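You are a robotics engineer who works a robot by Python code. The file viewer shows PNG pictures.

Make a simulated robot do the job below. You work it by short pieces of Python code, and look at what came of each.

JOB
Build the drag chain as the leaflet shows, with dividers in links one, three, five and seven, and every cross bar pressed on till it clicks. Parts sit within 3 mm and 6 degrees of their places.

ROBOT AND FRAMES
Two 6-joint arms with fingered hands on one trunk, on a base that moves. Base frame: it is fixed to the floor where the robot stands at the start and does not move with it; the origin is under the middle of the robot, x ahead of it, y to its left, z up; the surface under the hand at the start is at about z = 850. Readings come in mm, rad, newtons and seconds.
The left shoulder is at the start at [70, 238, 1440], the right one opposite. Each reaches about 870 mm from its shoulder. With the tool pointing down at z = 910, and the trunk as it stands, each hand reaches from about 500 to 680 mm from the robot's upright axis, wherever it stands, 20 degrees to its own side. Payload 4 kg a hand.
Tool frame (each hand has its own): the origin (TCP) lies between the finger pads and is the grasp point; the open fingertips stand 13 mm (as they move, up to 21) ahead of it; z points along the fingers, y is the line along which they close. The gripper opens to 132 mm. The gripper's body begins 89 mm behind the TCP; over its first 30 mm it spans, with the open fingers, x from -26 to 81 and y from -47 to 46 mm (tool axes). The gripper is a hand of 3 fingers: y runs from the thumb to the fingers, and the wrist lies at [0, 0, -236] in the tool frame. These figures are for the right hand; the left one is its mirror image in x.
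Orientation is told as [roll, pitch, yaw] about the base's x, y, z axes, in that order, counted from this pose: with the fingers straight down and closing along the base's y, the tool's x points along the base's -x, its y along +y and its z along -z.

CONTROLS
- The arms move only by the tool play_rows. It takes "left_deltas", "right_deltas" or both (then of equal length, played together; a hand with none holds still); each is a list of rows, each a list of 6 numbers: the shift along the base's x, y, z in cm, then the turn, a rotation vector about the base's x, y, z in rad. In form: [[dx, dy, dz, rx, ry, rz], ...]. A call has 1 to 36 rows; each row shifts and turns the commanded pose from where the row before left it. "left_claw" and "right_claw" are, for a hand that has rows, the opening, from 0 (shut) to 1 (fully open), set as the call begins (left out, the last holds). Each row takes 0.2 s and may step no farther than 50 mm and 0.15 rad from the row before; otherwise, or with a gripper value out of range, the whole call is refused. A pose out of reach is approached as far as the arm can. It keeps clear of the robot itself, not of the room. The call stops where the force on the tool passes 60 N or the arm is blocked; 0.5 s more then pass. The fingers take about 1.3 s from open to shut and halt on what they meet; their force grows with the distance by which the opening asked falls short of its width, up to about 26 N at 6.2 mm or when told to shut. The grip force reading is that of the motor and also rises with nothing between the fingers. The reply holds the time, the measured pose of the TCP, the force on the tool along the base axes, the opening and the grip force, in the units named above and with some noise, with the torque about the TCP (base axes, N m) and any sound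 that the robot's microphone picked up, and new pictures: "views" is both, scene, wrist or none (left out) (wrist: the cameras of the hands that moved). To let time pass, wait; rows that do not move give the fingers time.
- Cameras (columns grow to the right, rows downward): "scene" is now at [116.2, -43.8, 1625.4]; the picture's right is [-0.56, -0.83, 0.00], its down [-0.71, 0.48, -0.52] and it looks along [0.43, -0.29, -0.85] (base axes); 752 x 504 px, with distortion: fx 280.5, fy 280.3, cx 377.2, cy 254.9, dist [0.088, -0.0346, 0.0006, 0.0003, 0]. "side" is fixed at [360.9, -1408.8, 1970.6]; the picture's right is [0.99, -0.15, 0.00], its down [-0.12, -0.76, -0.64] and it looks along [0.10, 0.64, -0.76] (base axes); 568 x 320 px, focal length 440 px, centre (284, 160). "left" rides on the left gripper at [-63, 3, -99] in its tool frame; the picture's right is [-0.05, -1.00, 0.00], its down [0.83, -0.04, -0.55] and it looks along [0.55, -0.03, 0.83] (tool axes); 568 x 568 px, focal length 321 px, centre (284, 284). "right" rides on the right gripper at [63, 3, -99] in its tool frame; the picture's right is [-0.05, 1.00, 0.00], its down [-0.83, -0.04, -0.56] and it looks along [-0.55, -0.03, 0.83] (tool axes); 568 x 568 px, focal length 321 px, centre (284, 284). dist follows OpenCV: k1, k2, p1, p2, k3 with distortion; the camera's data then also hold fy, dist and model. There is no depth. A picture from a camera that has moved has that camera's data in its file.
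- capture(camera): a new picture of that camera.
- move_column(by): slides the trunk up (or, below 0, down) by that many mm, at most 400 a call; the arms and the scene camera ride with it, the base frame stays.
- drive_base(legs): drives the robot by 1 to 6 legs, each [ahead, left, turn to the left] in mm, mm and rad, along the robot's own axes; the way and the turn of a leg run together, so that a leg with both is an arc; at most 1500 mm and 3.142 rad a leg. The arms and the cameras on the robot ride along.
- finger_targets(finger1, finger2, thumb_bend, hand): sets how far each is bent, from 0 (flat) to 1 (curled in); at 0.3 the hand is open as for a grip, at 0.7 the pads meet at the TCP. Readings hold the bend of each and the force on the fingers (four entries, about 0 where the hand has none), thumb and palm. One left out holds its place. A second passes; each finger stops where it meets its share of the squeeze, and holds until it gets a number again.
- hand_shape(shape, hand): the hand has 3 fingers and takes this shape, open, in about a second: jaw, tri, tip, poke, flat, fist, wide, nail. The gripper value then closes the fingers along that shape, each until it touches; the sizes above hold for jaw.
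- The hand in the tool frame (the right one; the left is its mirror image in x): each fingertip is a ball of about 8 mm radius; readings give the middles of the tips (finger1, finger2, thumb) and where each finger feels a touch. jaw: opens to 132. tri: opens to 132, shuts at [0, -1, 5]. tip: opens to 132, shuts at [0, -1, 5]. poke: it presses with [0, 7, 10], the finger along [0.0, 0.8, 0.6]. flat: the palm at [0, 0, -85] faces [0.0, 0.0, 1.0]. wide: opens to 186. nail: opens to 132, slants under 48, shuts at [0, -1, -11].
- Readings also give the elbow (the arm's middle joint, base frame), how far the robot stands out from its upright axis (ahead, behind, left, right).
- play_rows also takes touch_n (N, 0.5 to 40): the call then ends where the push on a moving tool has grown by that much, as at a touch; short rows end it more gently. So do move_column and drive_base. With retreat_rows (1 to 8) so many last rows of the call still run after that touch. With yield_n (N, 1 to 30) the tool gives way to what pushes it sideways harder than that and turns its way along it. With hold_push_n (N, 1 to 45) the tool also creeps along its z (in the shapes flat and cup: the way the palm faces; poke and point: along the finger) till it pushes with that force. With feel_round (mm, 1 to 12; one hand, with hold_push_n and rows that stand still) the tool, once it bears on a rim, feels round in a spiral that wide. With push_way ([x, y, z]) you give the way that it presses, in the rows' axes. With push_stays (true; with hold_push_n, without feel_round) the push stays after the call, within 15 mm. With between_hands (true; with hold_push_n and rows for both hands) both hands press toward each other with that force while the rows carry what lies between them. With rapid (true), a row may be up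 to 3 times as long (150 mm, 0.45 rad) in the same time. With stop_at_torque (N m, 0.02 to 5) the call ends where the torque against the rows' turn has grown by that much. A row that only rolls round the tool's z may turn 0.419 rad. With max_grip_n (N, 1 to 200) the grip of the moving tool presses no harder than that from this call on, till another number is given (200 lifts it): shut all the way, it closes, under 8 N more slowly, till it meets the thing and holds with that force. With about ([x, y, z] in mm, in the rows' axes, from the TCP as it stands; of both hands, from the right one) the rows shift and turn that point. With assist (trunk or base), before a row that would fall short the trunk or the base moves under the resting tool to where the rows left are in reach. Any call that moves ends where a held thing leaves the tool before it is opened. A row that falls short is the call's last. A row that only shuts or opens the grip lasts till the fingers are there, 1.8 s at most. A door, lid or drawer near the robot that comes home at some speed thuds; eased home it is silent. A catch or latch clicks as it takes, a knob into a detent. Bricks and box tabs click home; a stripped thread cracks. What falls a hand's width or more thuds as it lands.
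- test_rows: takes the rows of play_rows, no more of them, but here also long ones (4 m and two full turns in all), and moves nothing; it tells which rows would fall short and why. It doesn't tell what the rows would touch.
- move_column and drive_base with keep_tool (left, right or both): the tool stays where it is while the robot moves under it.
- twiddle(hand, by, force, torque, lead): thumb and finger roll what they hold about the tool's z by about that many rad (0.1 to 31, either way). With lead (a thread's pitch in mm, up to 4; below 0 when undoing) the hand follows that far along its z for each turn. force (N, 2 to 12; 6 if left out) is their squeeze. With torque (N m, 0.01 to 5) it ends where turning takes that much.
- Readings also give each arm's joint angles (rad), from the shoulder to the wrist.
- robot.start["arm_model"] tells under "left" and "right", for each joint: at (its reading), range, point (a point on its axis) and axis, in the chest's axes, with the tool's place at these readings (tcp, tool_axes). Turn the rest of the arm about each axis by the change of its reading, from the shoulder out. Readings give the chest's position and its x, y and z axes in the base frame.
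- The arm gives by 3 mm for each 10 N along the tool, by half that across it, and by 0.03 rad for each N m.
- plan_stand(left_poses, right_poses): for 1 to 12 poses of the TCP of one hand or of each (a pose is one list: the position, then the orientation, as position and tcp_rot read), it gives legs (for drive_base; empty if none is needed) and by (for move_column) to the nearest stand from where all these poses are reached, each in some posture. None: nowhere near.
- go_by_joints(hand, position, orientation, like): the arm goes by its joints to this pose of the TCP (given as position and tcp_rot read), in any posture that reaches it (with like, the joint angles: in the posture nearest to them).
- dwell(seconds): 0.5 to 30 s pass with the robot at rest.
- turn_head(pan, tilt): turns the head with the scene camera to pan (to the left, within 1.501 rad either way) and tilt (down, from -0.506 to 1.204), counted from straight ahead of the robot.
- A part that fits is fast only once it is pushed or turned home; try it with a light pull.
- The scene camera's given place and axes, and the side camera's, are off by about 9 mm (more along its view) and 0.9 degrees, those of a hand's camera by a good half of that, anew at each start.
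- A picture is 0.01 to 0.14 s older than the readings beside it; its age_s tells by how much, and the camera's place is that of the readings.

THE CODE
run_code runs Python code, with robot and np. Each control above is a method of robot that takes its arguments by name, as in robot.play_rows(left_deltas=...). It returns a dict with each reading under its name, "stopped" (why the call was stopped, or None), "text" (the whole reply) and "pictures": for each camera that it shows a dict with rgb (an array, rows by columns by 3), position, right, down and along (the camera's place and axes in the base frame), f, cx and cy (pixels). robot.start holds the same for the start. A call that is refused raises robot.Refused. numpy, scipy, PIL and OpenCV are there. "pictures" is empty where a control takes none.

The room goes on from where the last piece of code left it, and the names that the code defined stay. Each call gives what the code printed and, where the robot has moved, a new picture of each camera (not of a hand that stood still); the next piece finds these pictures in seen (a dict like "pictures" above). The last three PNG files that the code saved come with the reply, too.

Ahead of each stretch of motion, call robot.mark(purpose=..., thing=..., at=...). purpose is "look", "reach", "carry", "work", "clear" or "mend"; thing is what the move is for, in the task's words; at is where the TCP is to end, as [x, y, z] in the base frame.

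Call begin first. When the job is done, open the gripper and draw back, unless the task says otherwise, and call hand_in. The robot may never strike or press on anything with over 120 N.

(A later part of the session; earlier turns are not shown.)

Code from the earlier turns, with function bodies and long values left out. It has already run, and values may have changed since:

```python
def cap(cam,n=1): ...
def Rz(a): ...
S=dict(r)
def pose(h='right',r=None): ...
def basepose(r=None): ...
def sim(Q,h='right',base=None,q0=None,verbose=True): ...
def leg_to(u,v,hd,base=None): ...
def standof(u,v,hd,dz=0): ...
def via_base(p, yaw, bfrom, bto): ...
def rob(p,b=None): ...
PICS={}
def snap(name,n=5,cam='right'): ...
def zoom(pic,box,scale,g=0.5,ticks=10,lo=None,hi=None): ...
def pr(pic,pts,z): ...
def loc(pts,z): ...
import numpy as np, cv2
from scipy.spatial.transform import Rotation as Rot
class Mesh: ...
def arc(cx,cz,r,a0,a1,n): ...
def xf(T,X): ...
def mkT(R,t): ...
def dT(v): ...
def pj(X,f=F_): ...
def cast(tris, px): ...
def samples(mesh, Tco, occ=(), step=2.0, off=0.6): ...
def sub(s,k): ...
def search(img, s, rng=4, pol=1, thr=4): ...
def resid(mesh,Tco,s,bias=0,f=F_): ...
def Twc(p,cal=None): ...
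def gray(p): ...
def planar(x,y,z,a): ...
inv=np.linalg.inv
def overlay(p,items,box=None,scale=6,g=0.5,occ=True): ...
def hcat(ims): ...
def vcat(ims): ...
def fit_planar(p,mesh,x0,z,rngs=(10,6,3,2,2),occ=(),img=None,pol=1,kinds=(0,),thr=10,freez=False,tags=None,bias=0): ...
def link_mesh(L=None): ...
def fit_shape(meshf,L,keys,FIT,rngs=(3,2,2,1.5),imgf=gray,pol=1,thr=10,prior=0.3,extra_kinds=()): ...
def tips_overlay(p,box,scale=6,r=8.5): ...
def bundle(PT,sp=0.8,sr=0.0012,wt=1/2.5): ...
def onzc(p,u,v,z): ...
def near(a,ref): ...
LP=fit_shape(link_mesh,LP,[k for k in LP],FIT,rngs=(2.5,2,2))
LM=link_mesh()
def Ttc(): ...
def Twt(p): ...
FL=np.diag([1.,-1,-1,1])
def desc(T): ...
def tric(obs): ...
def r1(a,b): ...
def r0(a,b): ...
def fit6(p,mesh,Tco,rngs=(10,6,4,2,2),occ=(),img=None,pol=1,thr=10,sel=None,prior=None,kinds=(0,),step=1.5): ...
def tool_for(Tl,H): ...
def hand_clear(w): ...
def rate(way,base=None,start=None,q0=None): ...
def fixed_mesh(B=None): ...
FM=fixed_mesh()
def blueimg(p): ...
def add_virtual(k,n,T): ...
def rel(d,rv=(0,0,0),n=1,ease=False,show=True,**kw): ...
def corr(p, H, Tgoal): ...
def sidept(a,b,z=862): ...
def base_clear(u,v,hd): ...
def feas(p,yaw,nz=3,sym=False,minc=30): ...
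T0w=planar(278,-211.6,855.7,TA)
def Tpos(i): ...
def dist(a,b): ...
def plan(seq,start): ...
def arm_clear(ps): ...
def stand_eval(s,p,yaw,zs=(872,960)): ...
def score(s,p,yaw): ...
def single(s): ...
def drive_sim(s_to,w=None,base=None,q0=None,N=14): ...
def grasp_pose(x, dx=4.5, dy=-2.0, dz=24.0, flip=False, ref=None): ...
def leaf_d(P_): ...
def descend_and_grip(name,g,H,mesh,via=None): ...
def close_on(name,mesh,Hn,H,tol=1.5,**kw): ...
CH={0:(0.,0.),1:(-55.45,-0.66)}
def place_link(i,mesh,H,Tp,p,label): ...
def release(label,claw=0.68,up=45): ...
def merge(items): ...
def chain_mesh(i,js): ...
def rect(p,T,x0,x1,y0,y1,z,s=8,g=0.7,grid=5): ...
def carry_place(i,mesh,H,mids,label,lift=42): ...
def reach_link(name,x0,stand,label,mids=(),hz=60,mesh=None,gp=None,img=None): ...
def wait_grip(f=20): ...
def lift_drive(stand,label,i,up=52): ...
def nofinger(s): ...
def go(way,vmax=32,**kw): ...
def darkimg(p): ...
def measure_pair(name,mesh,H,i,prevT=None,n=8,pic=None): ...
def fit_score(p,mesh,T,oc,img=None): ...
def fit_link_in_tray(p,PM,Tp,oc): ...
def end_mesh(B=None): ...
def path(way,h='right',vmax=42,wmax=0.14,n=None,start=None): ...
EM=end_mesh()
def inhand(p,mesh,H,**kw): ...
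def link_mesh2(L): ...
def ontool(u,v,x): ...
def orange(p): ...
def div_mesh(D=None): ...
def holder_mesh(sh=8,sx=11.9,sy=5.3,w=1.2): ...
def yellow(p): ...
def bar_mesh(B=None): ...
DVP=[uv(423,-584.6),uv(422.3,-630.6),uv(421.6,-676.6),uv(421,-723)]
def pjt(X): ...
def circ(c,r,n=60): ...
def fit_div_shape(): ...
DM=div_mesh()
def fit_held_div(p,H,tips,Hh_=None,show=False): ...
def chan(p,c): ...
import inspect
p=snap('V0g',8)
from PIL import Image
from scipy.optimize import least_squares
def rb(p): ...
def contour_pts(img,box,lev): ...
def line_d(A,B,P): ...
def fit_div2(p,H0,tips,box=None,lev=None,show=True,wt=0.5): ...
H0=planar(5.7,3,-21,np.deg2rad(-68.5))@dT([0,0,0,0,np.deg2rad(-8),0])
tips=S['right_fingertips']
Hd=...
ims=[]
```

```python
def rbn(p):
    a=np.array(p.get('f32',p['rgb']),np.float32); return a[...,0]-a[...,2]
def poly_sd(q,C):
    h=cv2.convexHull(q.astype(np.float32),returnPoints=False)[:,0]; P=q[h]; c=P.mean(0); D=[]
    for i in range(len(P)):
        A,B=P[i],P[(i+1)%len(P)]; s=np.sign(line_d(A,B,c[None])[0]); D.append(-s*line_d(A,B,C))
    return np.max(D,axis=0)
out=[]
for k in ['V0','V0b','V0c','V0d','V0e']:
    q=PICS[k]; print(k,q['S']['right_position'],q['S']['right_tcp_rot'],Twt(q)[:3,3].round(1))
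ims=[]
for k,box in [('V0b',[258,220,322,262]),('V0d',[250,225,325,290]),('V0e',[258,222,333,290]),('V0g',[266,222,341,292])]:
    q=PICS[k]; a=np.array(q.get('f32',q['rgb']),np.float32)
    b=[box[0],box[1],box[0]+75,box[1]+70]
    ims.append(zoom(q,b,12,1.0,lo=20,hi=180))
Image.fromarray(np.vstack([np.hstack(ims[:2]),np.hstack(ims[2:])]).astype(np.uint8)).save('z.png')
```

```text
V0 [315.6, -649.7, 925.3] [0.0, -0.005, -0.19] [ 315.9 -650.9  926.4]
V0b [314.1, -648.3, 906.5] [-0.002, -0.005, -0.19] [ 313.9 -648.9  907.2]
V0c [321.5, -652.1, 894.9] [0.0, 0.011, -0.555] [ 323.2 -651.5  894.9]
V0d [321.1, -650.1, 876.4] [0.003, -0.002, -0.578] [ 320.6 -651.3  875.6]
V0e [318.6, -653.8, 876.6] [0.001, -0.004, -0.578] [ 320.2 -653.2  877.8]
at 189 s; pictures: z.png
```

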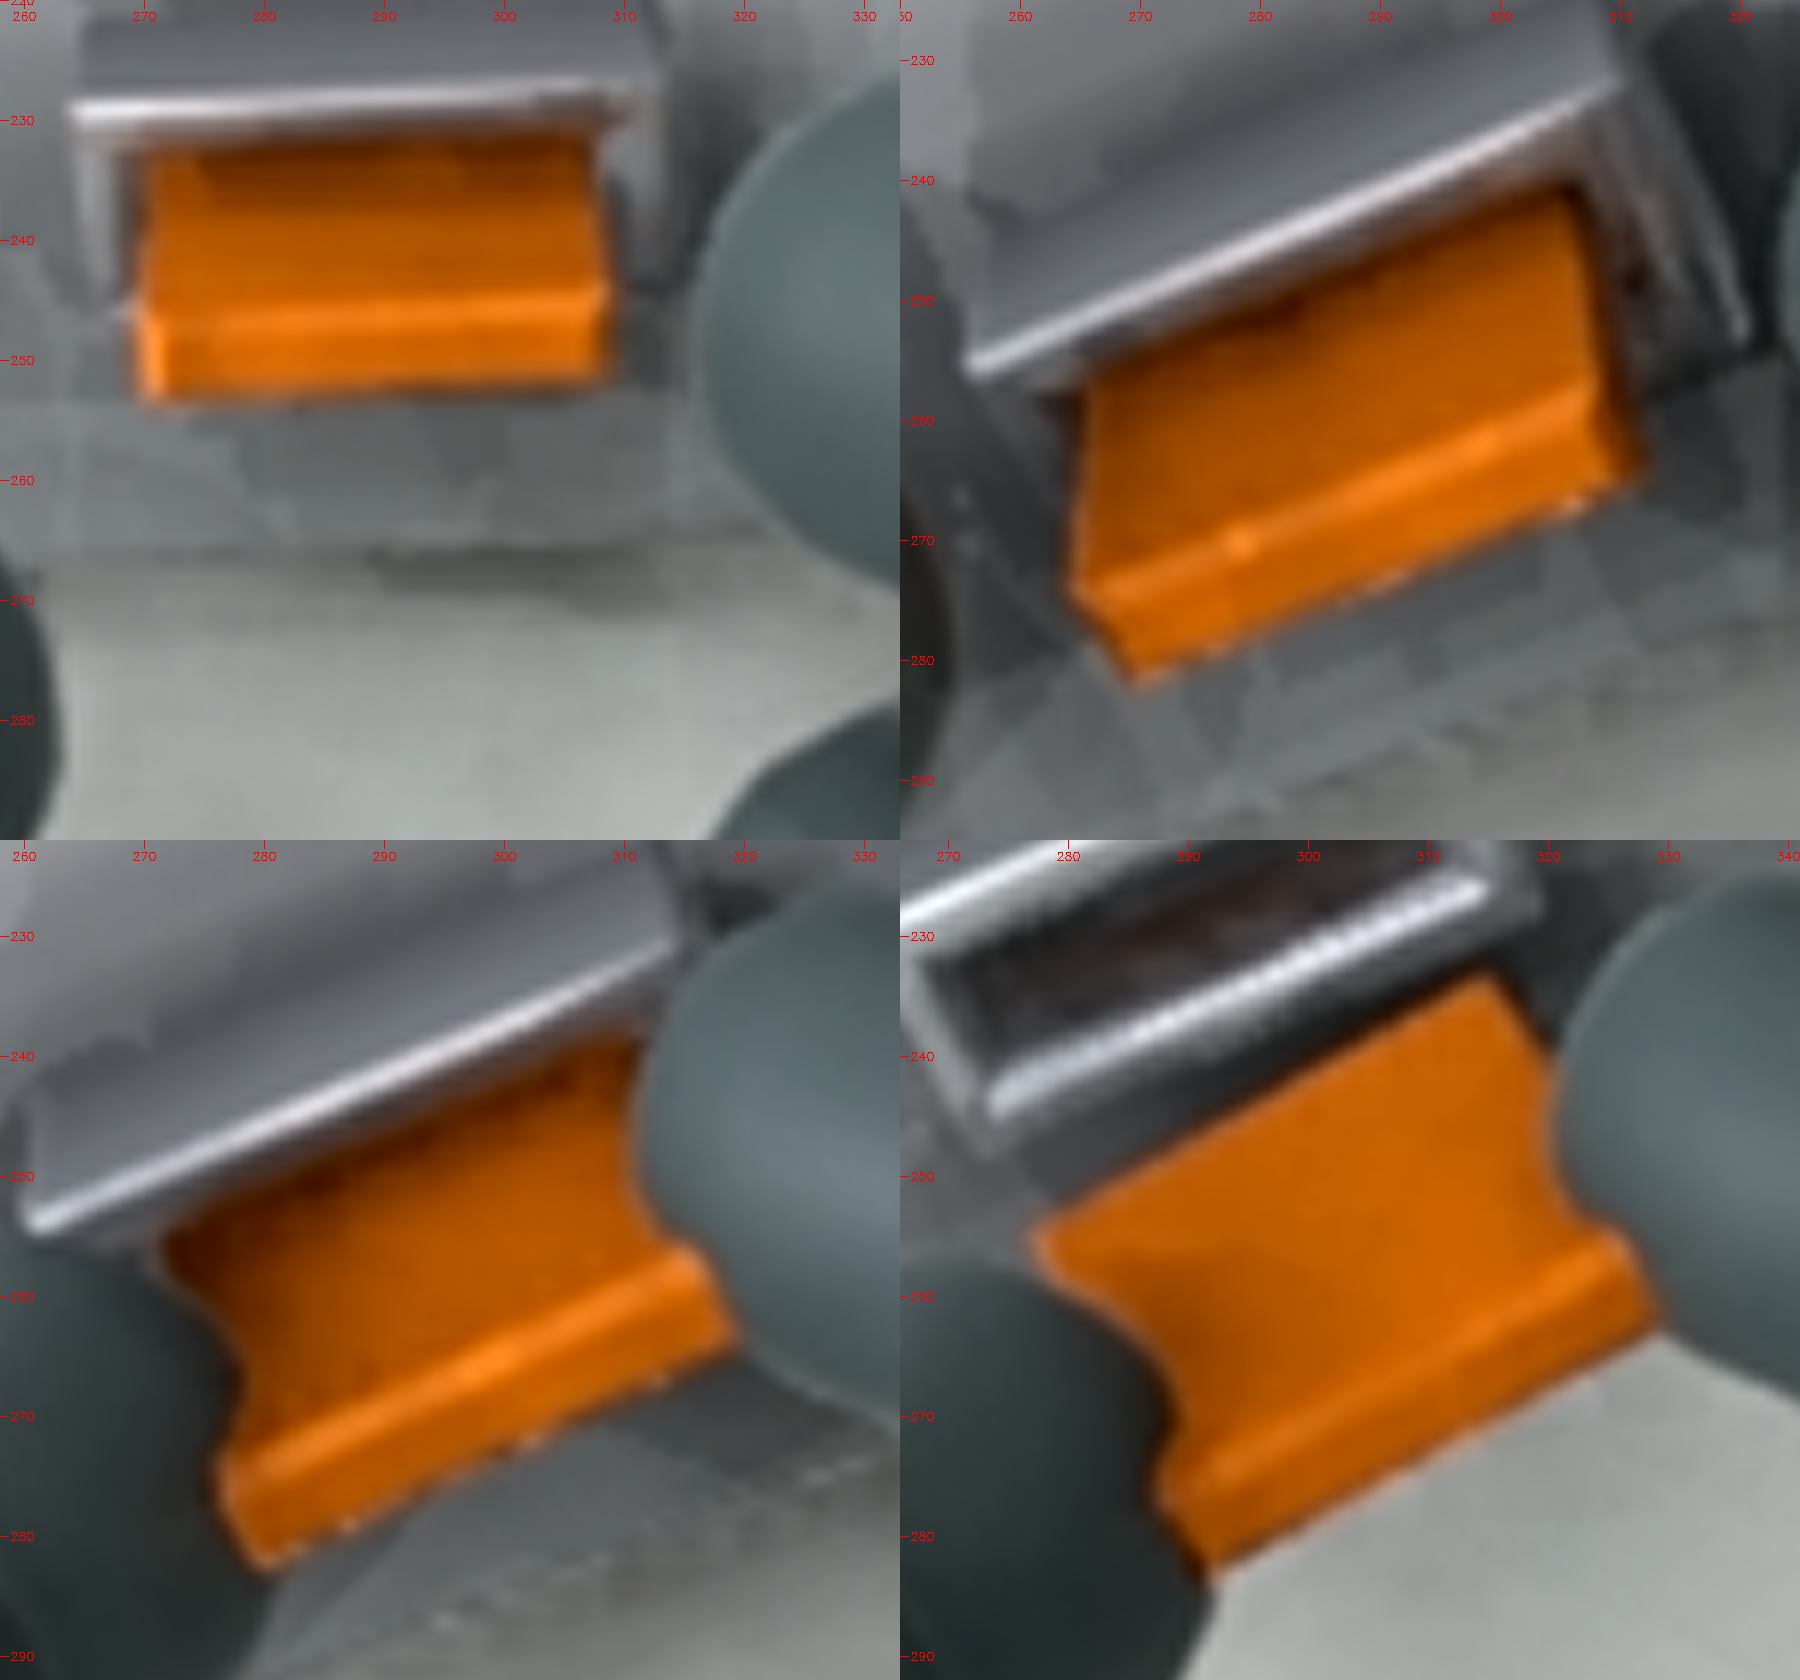

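```python
def fit_div3(p,H0,tips,ztop=0.0,tilt=None,box=None,show=True):
    d=rb(p); t,Hh=2.03,20.2
    T0=inv(Ttc())@FL@H0
    if box is None:
        q=pj(xf(T0,DM.edg.reshape(-1,3))); box=[int(q[:,0].min()-16),int(q[:,1].min()-16),int(q[:,0].max()+16),int(q[:,1].max()+16)]
    sub_=d[box[1]:box[3],box[0]:box[2]]; lev=(np.percentile(sub_,92)+np.percentile(sub_,20))/2
    C=contour_pts(d,box,lev)[::4]
    Tc=xf(inv(Ttc()),np.array([tips[0],tips[2]])); v=np.r_[np.zeros(6),9.0]
    def K(v): return np.array([[sx*v[6],sy*t,z] for sx in (-1,1) for sy in (-1,1) for z in (0,Hh)])
    qt=pj(Tc); rt=321.4*np.array([7.6,8.6])/Tc[:,2]
    free=np.all(np.linalg.norm(C[:,None]-qt[None],axis=2)>rt*1.12,axis=1)
    for fs in (3,1.5,0.7,0.35):
        def f(v):
            T=T0@dT(v[:6]); L=xf(inv(T),Tc); r=poly_sd(pj(xf(T,K(v))),C)+0.15; H=FL@Ttc()@T
            top=xf(H,np.array([[0,0,Hh]]))[0]
            ex=[(top[2]-ztop)*3,(v[6]-8.9)*1]
            if tilt is not None: ex.append((desc_raw(H)[4]-tilt)*3)
            return np.r_[np.where(free,r,np.maximum(r,0))*0.3,L[:,1]*0.4,(L[:,0].sum()-0.4)*0.4,ex,v[:6]*[.01,.01,.01,.5,.5,.5]]
        o=least_squares(f,v,loss='soft_l1',f_scale=fs,x_scale=[1,1,1,.03,.03,.03,1]); v=o.x
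    T=T0@dT(v[:6]); H=FL@Ttc()@T
    print('held',desc(H),'l',v[6].round(2),'med',(np.median(np.abs(o.fun[:len(C)][free]))/0.3).round(2),'tips',xf(inv(T),Tc).round(1).tolist())
    im=zoom(p,box,9,0.5)
    for e in DM.edg*[v[6]/8.9,1,1]:
        a_,b_=(pj(xf(T,e))-box[:2])*9; cv2.line(im,tuple(a_.round().astype(int).tolist()),tuple(b_.round().astype(int).tolist()),(0,0,255),1)
    for c,fr in zip(C,free): cv2.circle(im,tuple(((c-box[:2])*9).round().astype(int).tolist()),1,(0,255,0) if fr else (255,0,0),-1)
    return H,im
def desc_raw(T): return np.r_[T[:3,3],np.rad2deg(Rot.from_matrix(T[:3,:3]).as_euler('xyz'))]
ims=[]
for tl in (None,9.0):
    Hd,im=fit_div3(p,Hd,tips,ztop=0.5,tilt=tl,box=[262,215,345,298]); ims.append(im)
    print(' world',desc(Twt(p)@FL@Hd))
Image.fromarray(np.hstack(ims).astype(np.uint8)).save('z.png')
print(desc(T0w),CH,LP)
```

```text
held [  4.59  -4.44 -19.56  -0.03   6.65 -62.91] l 9.06 med 0.12 tips [[15.3, -0.1, 14.5], [-15.0, 1.9, 15.0]]
 world [ 319.96 -647.32  880.1    -0.31    6.65   83.98]
held [  4.58  -4.34 -19.44  -0.22   9.   -64.04] l 9.04 med 0.11 tips [[14.8, 0.2, 15.0], [-15.6, 1.6, 14.3]]
 world [ 319.91 -647.42  880.21   -0.5     9.     82.84]
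[ 278.  -211.6  855.7    0.     0.    79.3] {0: (0.0, 0.0), 1: (-55.7, -0.5), 2: (-111.8, -0.3), 3: (-167.2, 0.0), 4: (-223.48999999999998, 0.0), 5: (-279.5, 0.0), 6: (-335.71, 0.0), 7: (-392.10999999999996, 0.0), 8: (-447.93999999999994, 0.0)} {'P': 55.91125496847194, 'Hp': 28.54291222999202, 'Hs': 23.509201919028534, 'Hl': 28.770920274785517, 'Hh': 28.36504441390627, 'Wo': 27.791962107205357, 'Woi': 24.476722566755935, 'Wio': 23.427388870138742, 'Wi': 20.076617667130918, 'm': 11.905963617247185, 'lw': 2.405770581864385, 'sw': 5.313213235064799, 'sm': 7.330571060303628, 'stop': 19.19005056943678, 'smz': 5.994653842383717, 'pr': 3.74151796044829, 'pw': 27.436751380389616, 'fl': 1.7463091004426226, 'sx': 11.941576882292317, 'sy': 5.295802436086715, 'sh': 11.076132494698609, 'Rp': 14.267372046911275, 'Rh': 14.435903898449682, 'tipz': 2.7303778959943155, 'zc': 14.080792252997332, 'bp': 0.37706706268146933}
at 189 s; pictures: z.png
```

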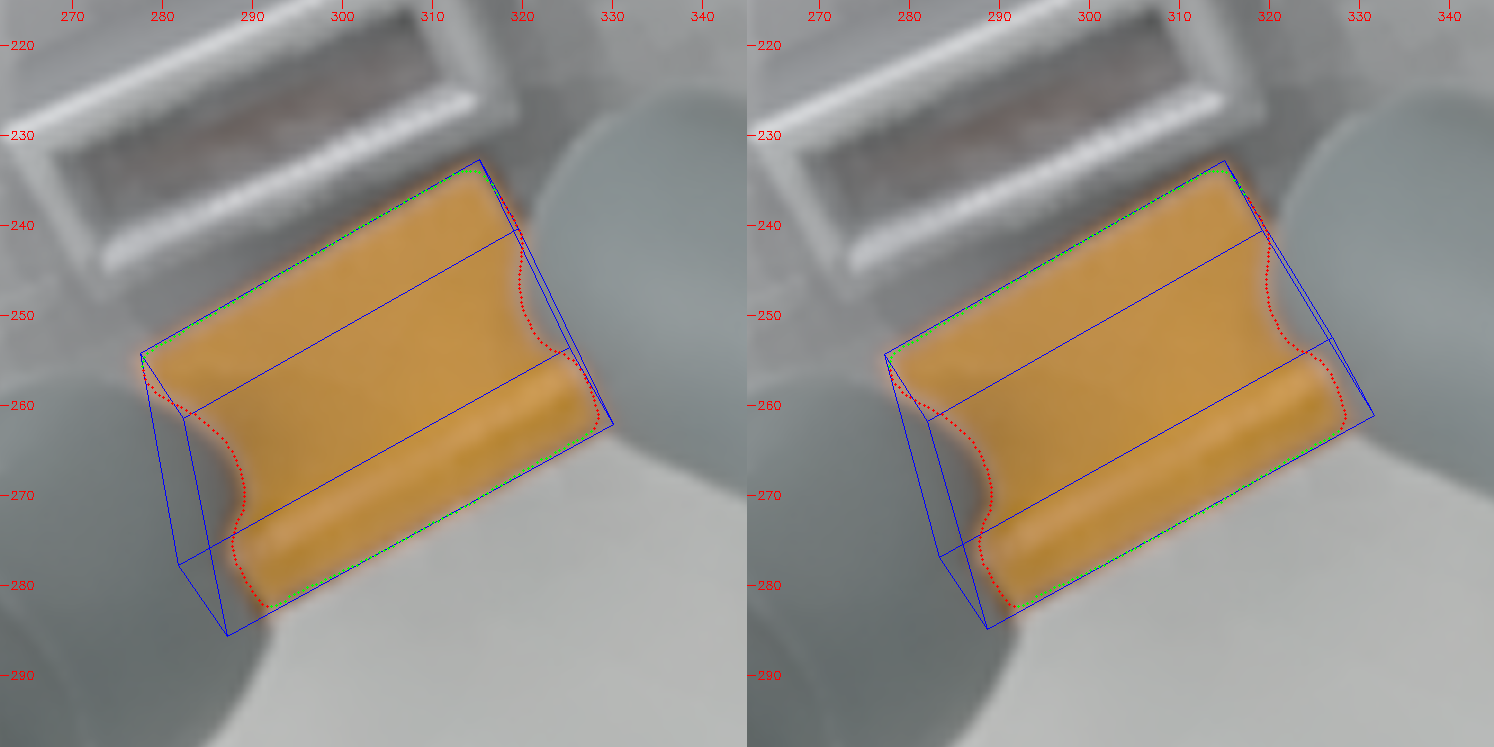

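```python
def Tlink(i): return T0w@dT([CH[i][0],CH[i][1],0,0,0,0])
def up(T,h): 
    T=T.copy(); T[2,3]+=h; return T
Tg=Tlink(1)@planar(0,0,3.0,0)
g=tool_for(Tg,Hd); print(g.round(3))
Tt=Tg@inv(Hd)@FL
print('tips in link',xf(inv(Tlink(1))@Tt,np.array(S['right_fingertips'])).round(1))
gh=g+[0,0,24,0,0,0]
p0=np.r_[S['right_position'],S['right_tcp_rot']]
way=[p0+[-3,25,20,0,0,0], np.r_[(p0[:2]+gh[:2])/2,922,(p0[3:]+gh[3:])/2], np.r_[gh[:2]+[-4,-25],918,gh[3:]], gh]
print(rate(way))
rows,Q=path(way,vmax=32); print(Q.round(2)); print(robot.test_rows(right_deltas=rows)['text'])
r=cap('scene',1); Image.fromarray(r['rgb']).save('s.png')
```

```text
[ 268.75 -275.57  876.97    0.14    0.07   -0.64]
tips in link [[ 14.8   0.2  18. ]
 [ 54.5 -46.3  25.7]
 [-15.6   1.6  17.3]]
{'n': 11, 'err': 0.2, 'q1': -0.29, 'q2': (-0.03, 0.87), 'q4': (1.27, 1.82), 'q6': -1.53, 'q7': (-0.96, -0.59), 'arm': 200, 'hand': 66}
[[ 319.7  -652.8   899.4     0.     -0.     -0.58]
 [ 318.79 -645.06  907.65    0.     -0.     -0.58]
 [ 316.35 -624.99  919.53    0.     -0.     -0.58]
 [ 312.26 -592.84  920.64    0.01   -0.     -0.58]
 [ 308.04 -560.69  921.33    0.02    0.01   -0.59]
 [ 303.66 -528.56  921.73    0.04    0.02   -0.59]
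 [ 299.09 -496.45  921.94    0.06    0.03   -0.6 ]
 [ 294.26 -464.38  922.      0.07    0.03   -0.61]
 [ 288.25 -432.52  921.91    0.09    0.04   -0.61]
 [ 281.09 -400.89  921.58    0.1     0.05   -0.62]
 [ 273.92 -369.27  920.96    0.12    0.06   -0.63]
 [ 267.93 -337.41  919.93    0.13    0.07   -0.63]
 [ 264.82 -305.19  918.3     0.14    0.07   -0.63]
 [ 266.85 -283.93  908.4     0.14    0.07   -0.64]
 [ 268.76 -275.57  900.97    0.14    0.07   -0.64]]
every row is in reach
right fingertips at the last pose, as now bent (base frame): [[272.0, -253.0, 898.0], [325.0, -223.0, 906.0], [265.0, -282.0, 897.0]]
at 189 s; pictures: scene, side, s.png
```

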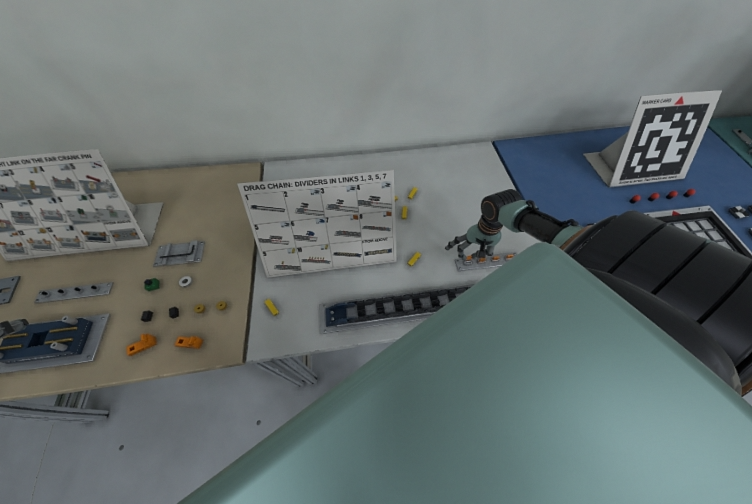

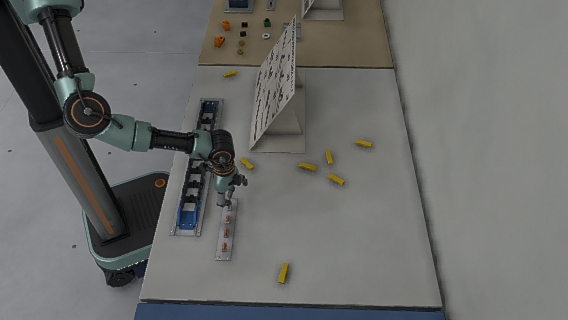

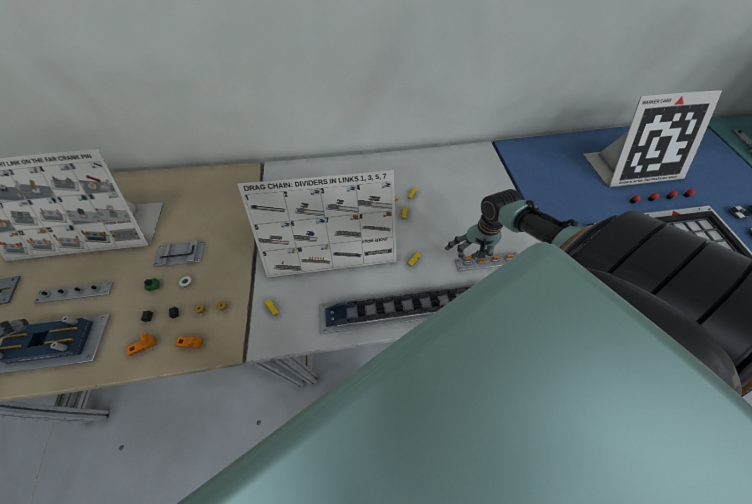

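```python
robot.mark(purpose='carry',thing='divider for link one',at=list(g[:3]))
go(way,vmax=28,check=True)
p=snap('V0h',6)
print(S['right_fingertips'],S['right_finger forces'])
Hd2,im=fit_div3(p,Hd,S['right_fingertips'],ztop=0.5,tilt=9.0,box=[262,215,345,298])
Image.fromarray(np.hstack([cv2.resize(overlay(p,[(LM,Tlink(1))],box=[170,130,420,380],scale=4).astype(np.uint8),(1000,1000)),cv2.resize(im.astype(np.uint8),(1000,1000))])).save('z.png')
```

```text
t193.2 pos [268.7, -276.3, 900.3] rot [0.136, 0.072, -0.64] F [0.1, 0.6, 0.1] M [0.03, 0.06, 0.0] w 15.0 gf 7.9 ff [8.2, 0.0, 0.0, 0.0, 8.3, 0.0] stop None ["right joints allow a turn about the tool's z of: [3.665, -2.269]"]
[[12.2, 19.5, 6.9], [-11.8, 76.2, 5.4], [0.0, -6.5, 3.0]] [8.2, 0.0, 0.0, 0.0, 8.3, 0.0]
held [  4.76  -4.62 -19.44   1.24   9.   -64.29] l 8.98 med 0.15 tips [[14.5, 0.6, 15.0], [-14.5, 0.8, 14.3]]
at 193 s; pictures: scene, right, side, z.png
```

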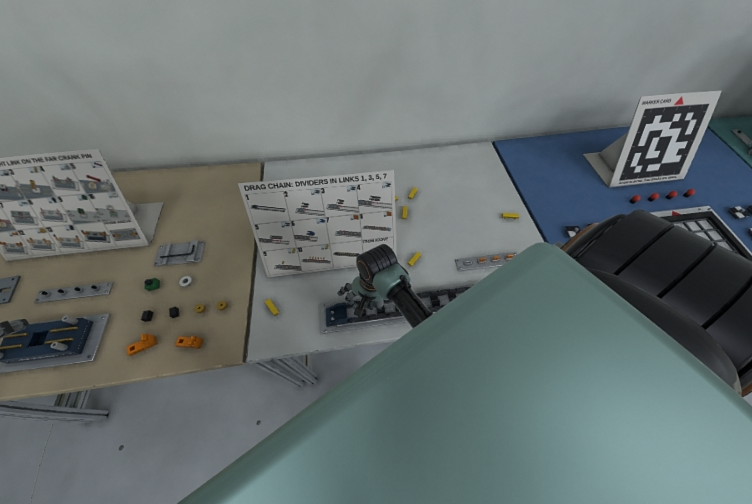

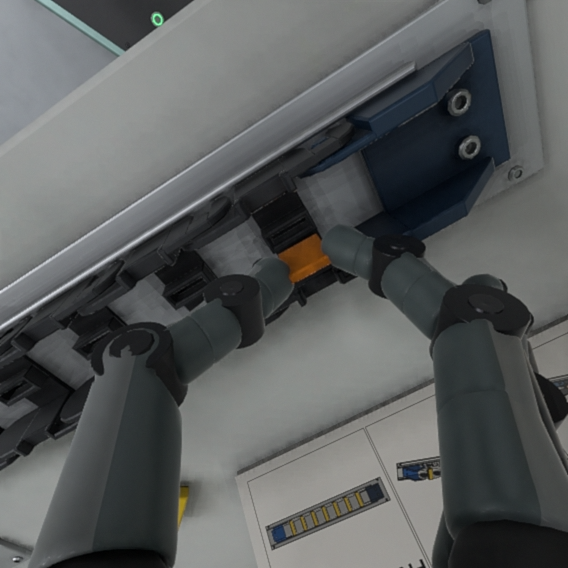

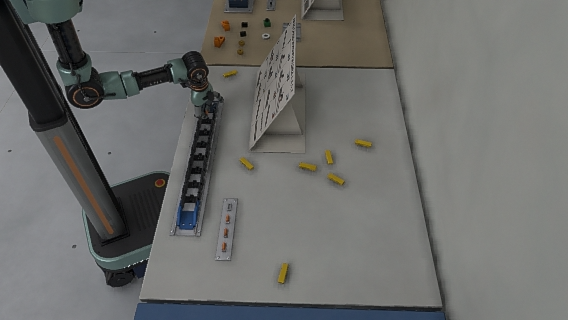

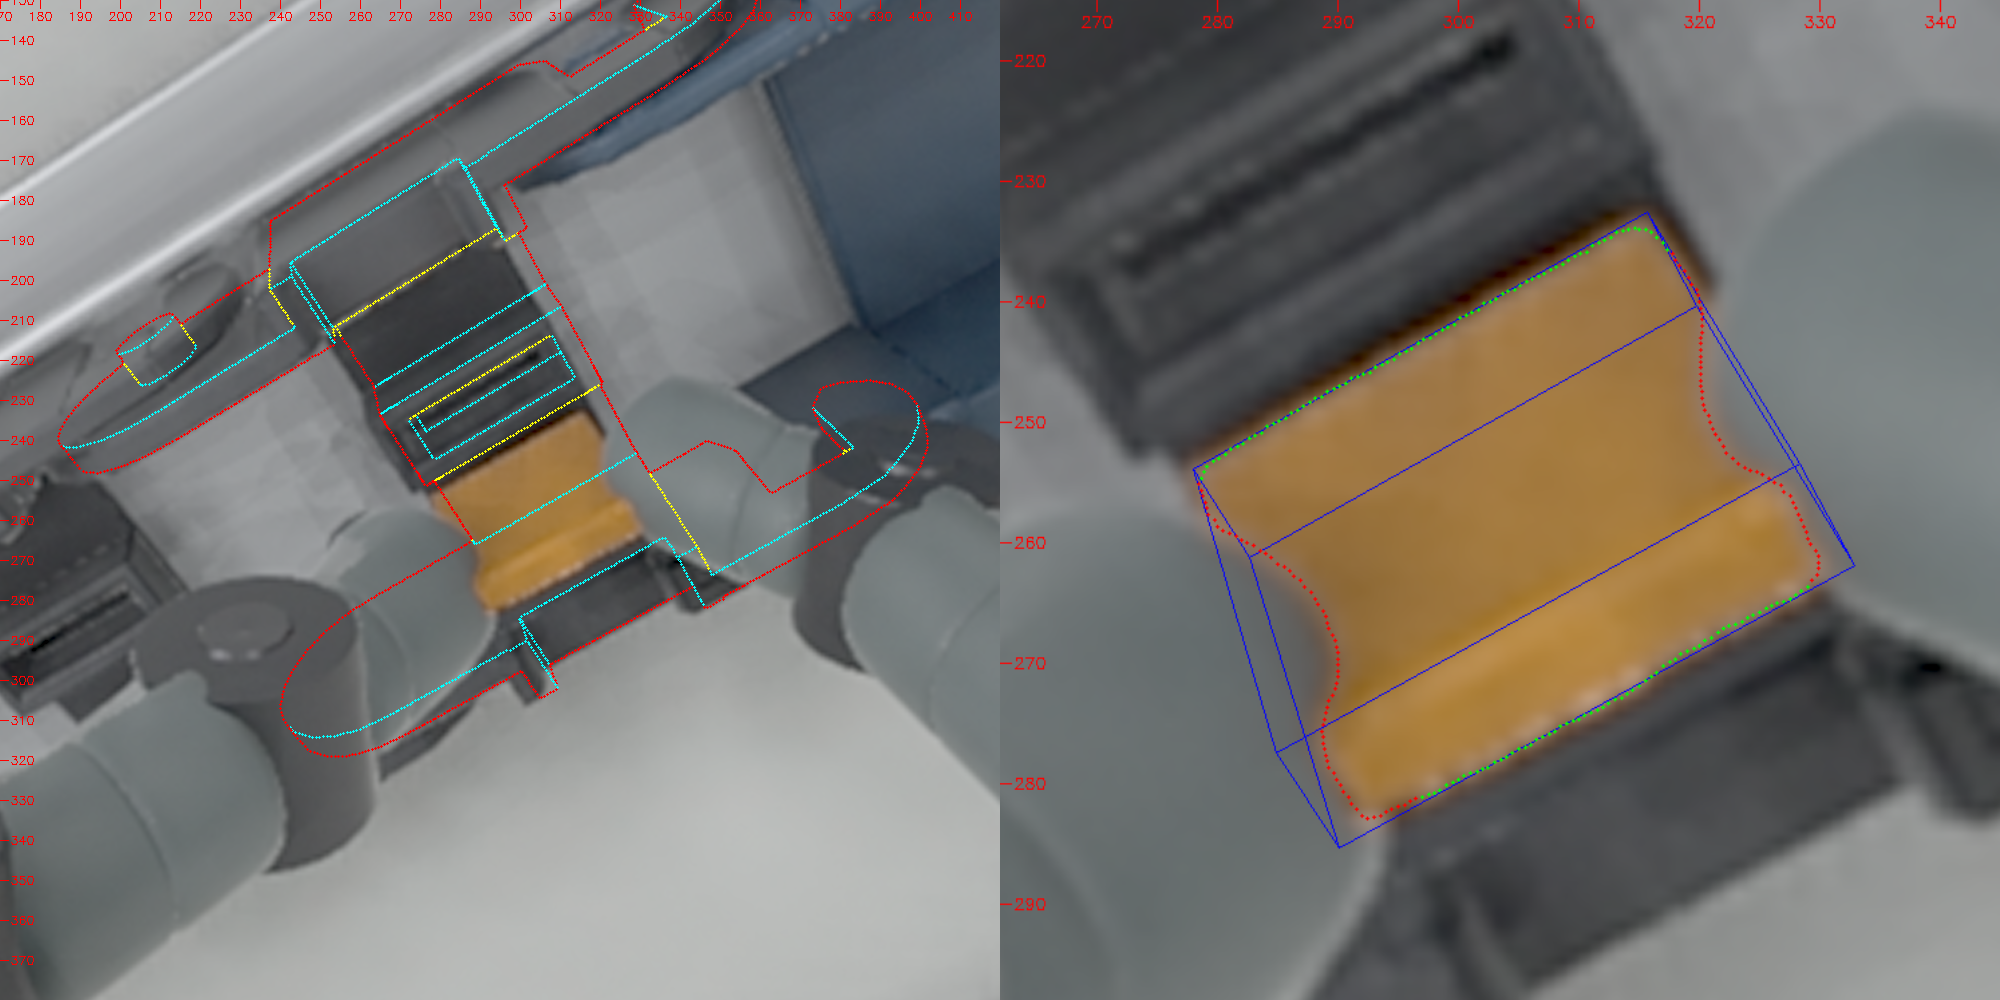

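```python
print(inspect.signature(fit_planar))
def pinch_mask():
    m=np.zeros((568,568),np.uint8)
    cv2.fillPoly(m,[np.array([(272,252),(316,228),(326,224),(345,222),(375,232),(400,229),(428,238),(432,262),(470,282),(470,270),(505,270),(510,290),(540,310),(568,360),(568,568),(425,568),(425,345),(378,300),(365,285),(330,268),(296,288),(285,305),(268,322),(265,345),(240,352),(195,385),(185,410),(182,568),(25,568),(60,440),(88,375),(88,345),(110,322),(165,320),(200,298),(202,278),(225,270),(250,268),(258,254)])],1)
    return cv2.dilate(m,np.ones((5,5),np.uint8))>0
PMASK=pinch_mask()
def fit_link_masked(p,i,mask,T0=None,js=None,show=True,mesh=None):
    T0=Tlink(i) if T0 is None else T0; Tcw=inv(Twc(p))
    js=[j for j in (i-1,i+1)] if js is None else js
    def meshof(j): return FM if j==0 else (EM if j==8 else LM)
    occ_items=[(meshof(j),inv(Tlink(i))@Tlink(j)) for j in js]
    M=LM if mesh is None else mesh
    def sel(s):
        q=np.clip(s['p'].round().astype(int),0,567); return ~mask[q[:,1],q[:,0]]
    img=gray(p); v=np.zeros(6); w=np.array([.02,.02,.3,60,60,20])
    for rg,kinds,pol in ((7,(0,),1),(4,(0,),1),(3,(0,),1),(2,(0,),1),(1.5,(0,),1)):
        T=Tcw@T0@dT(v); s=samples(M,T,[(m,T@Tr) for m,Tr in occ_items],step=1.0); s=sub(s,np.isin(s['kind'],kinds)); s=sub(s,sel(s)); n0=len(s['t'])
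        s=search(img,s,rg,pol,6)
        o=least_squares(lambda v: np.r_[resid(M,Tcw@T0@dT(v),s),v*w*3],v,loss='cauchy',f_scale=max(0.3,rg/4),x_scale=[1,1,1,.02,.02,.02]); v=o.x
    if show: print('link',i,(v*[1,1,1,57.3,57.3,57.3]).round(2),len(s['t']),n0,np.median(np.abs(o.fun)).round(2))
    return T0@dT(v)
TL=fit_link_masked(p,1,PMASK)
Image.fromarray(overlay(p,[(LM,TL)],box=[200,140,380,320],scale=8).astype(np.uint8)).save('z.png')
print('divider in link',desc(inv(TL)@Twt(p)@FL@Hd2))
```

```text
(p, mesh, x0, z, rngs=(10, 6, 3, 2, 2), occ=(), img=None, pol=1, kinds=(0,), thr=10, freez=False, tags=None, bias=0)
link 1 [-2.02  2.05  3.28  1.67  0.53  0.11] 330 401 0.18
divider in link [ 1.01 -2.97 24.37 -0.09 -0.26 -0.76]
at 193 s; pictures: z.png
```

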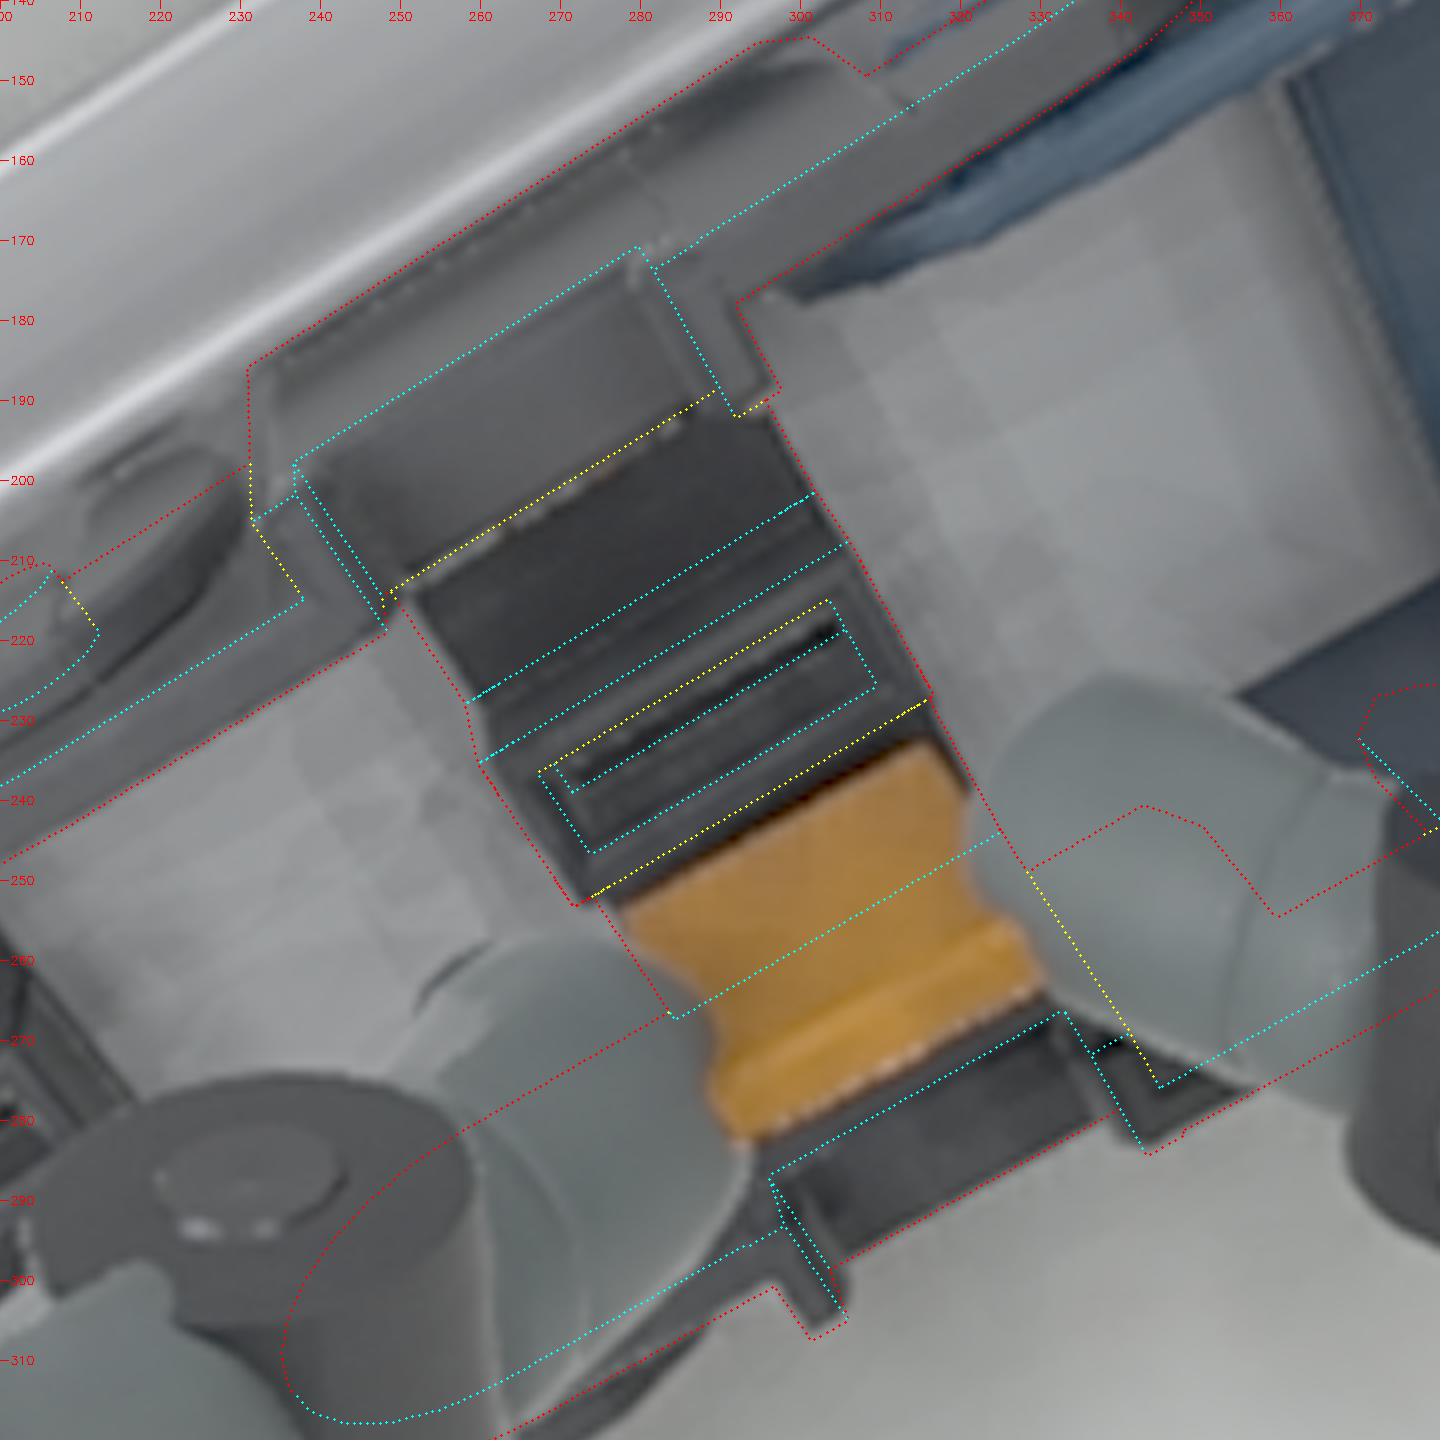

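```python
def fit_link_masked(p,i,mask,T0=None,js=None,show=True,wz=3.0,v0=None,extra=()):
    T0=Tlink(i) if T0 is None else T0; Tcw=inv(Twc(p))
    js=[j for j in (i-1,i+1)] if js is None else js
    def meshof(j): return FM if j==0 else (EM if j==8 else LM)
    occ_items=[(meshof(j),inv(Tlink(i))@Tlink(j)) for j in js]+list(extra)
    M=LM
    def sel(s):
        q=np.clip(s['p'].round().astype(int),0,567); E=M.edg[s['ei']]; X=E[:,0]+(E[:,1]-E[:,0])*s['t'][:,None]
        return ~mask[q[:,1],q[:,0]] & ~((np.abs(X[:,1])>22)&(X[:,2]<20))
    img=gray(p); v=np.zeros(6) if v0 is None else np.array(v0,float); w=np.array([.06,.06,wz,900,900,60])
    for rg,kinds,pol in ((7,(0,),1),(4,(0,),1),(3,(0,),1),(2,(0,),1),(1.5,(0,),1)):
        T=Tcw@T0@dT(v); s=samples(M,T,[(m,T@Tr) for m,Tr in occ_items],step=1.0); s=sub(s,np.isin(s['kind'],kinds)); s=sub(s,sel(s)); n0=len(s['t'])
        s=search(img,s,rg,pol,6); fs=max(0.3,rg/4)
        def f(v):
            r=resid(M,Tcw@T0@dT(v),s); r=np.sign(r)*fs*np.sqrt(np.log1p((r/fs)**2))
            return np.r_[r,v*w]
        o=least_squares(f,v,x_scale=[1,1,1,.02,.02,.02]); v=o.x
    if show: print('link',i,(v*[1,1,1,57.3,57.3,57.3]).round(2),len(s['t']),n0,np.median(np.abs(o.fun)).round(2))
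    return T0@dT(v)
for wz in (0.1,1,5):
    TL=fit_link_masked(p,1,PMASK,wz=wz)
    print('divider in link',desc(inv(TL)@Twt(p)@FL@Hd2))
Image.fromarray(overlay(p,[(LM,TL)],box=[200,140,380,320],scale=8).astype(np.uint8)).save('z.png')
print(Twt(p)[:3,3],S['right_position'])
```

```text
link 1 [-1.91  0.12  0.61 -0.01  0.01 -0.07] 243 255 0.11
divider in link [ 1.13 -1.75 26.93  1.58  0.28 -0.58]
link 1 [-1.92  0.08  0.55 -0.01  0.01 -0.1 ] 243 255 0.11
divider in link [ 1.13 -1.72 26.99  1.59  0.28 -0.56]
link 1 [-1.95 -0.12  0.15 -0.02  0.01 -0.26] 243 255 0.14
divider in link [ 1.17 -1.51 27.39  1.59  0.28 -0.39]
[ 270.16 -276.88  901.49] [268.7, -276.3, 900.3]
at 193 s; pictures: z.png
```

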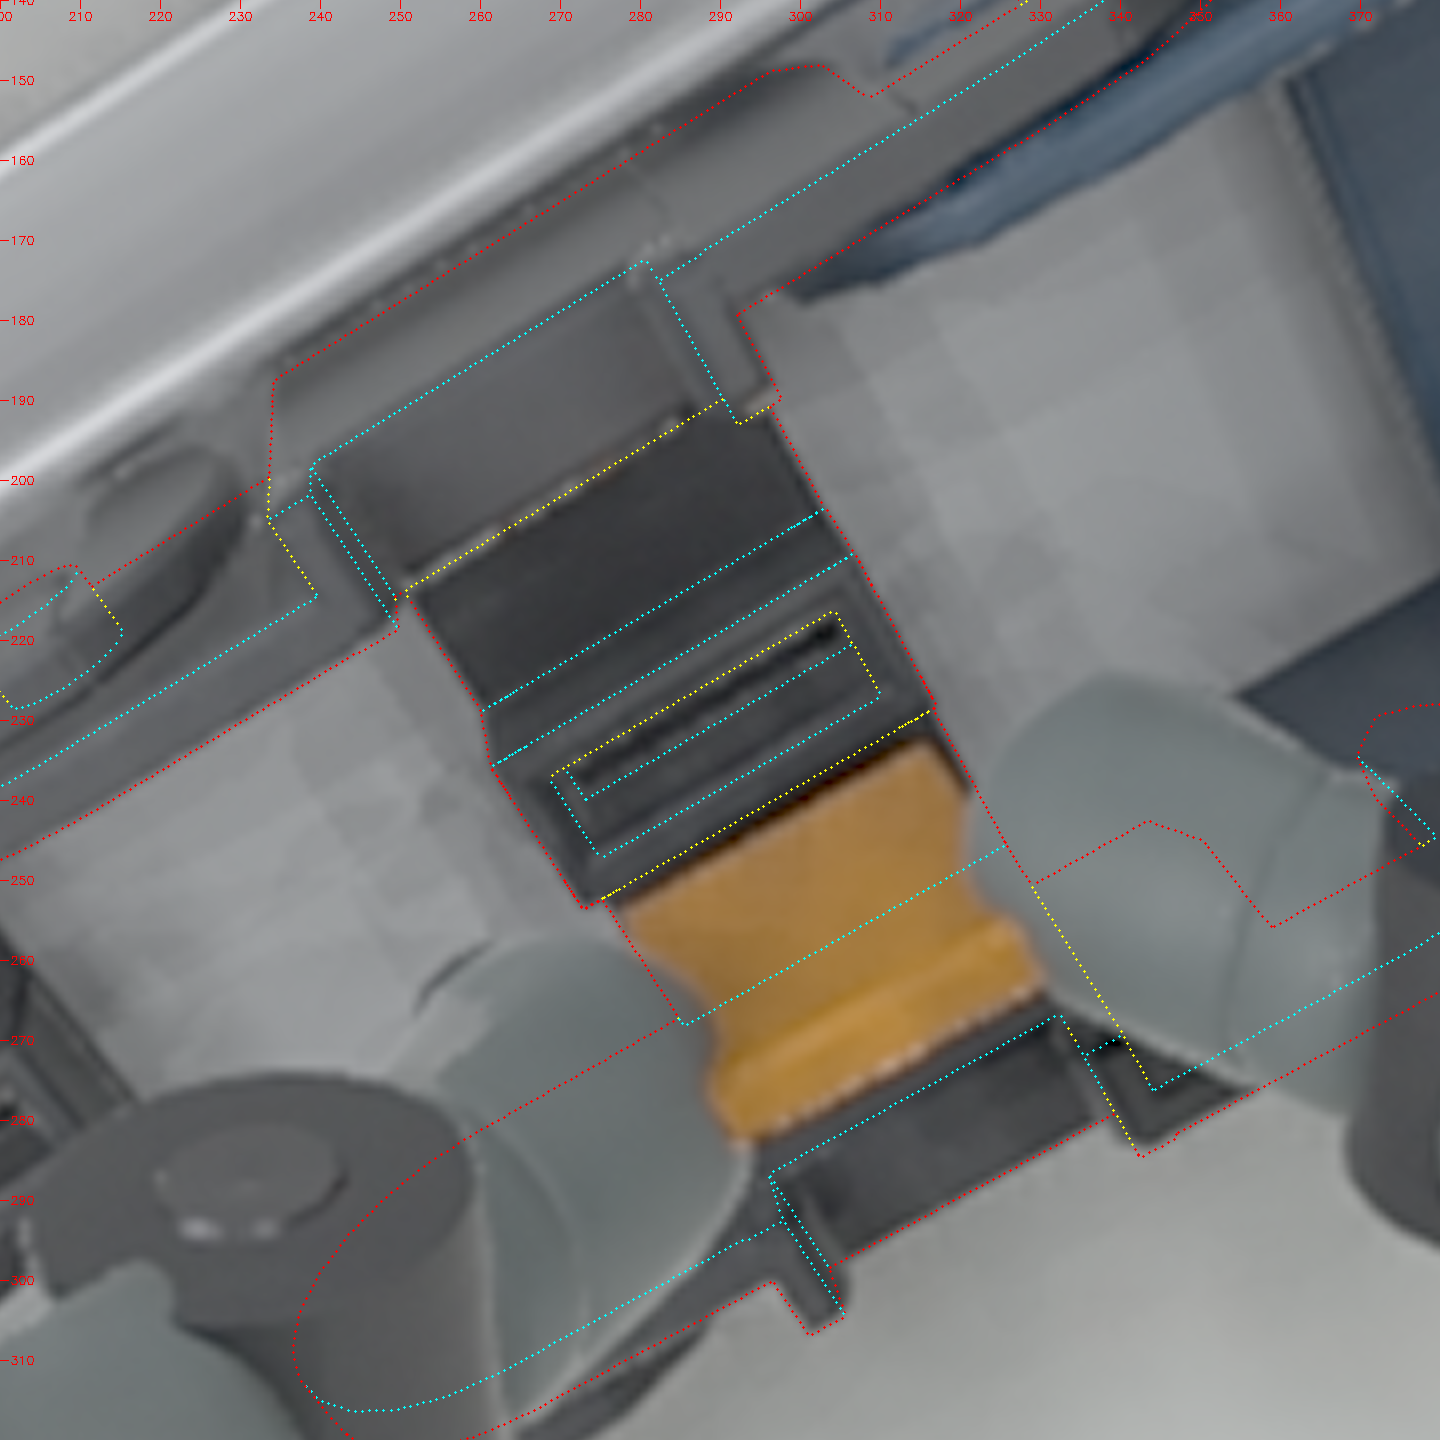

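```python
TL=fit_link_masked(p,1,PMASK,wz=1); Hd=Hd2
def corr_pt(p,H,TL,target,keep_roll=True):
    # shift of the tool that brings the part's origin to 'target' in the link's frame (no turn)
    D=Twt(p)@FL@H; return xf(TL,np.array([target],float))[0]-D[:3,3]
d=corr_pt(p,Hd,TL,[0,-0.2,14.0]); print(d)
rel(d,n=2,touch_n=3)
p=snap('V0i',6)
Hd2,im=fit_div3(p,Hd,S['right_fingertips'],ztop=0.5,tilt=9.0,box=[262,215,345,298])
TL=fit_link_masked(p,1,PMASK,wz=0.5)
print('divider in link',desc(inv(TL)@Twt(p)@FL@Hd2))
Image.fromarray(np.hstack([overlay(p,[(LM,TL)],box=[240,195,350,305],scale=8),zoom(p,[240,195,350,305],8,0.45)]).astype(np.uint8)).save('z.png')
```

```text
link 1 [-1.92  0.08  0.55 -0.01  0.01 -0.1 ] 243 255 0.11
[ -1.7   -0.83 -12.99]
t194.2 pos [268.3, -277.0, 888.7] rot [0.134, 0.075, -0.64] F [0.2, -0.7, -0.4] M [0.01, 0.02, 0.03] w 15.0 gf 8.3 ff [8.3, 0.0, 0.0, 0.0, 8.3, 0.0] stop None ["right joints allow a turn about the tool's z of: [3.665, -2.269]"]
held [  4.55  -4.65 -19.44   0.8    9.   -64.47] l 9.02 med 0.12 tips [[14.5, 0.7, 15.0], [-14.4, 0.9, 14.3]]
link 1 [-1.15  0.9  -0.24 -0.01  0.01 -0.2 ] 232 252 0.13
divider in link [-1.06 -0.41 14.2   1.25  0.25 -0.64]
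at 194 s; pictures: scene, right, side, z.png
```

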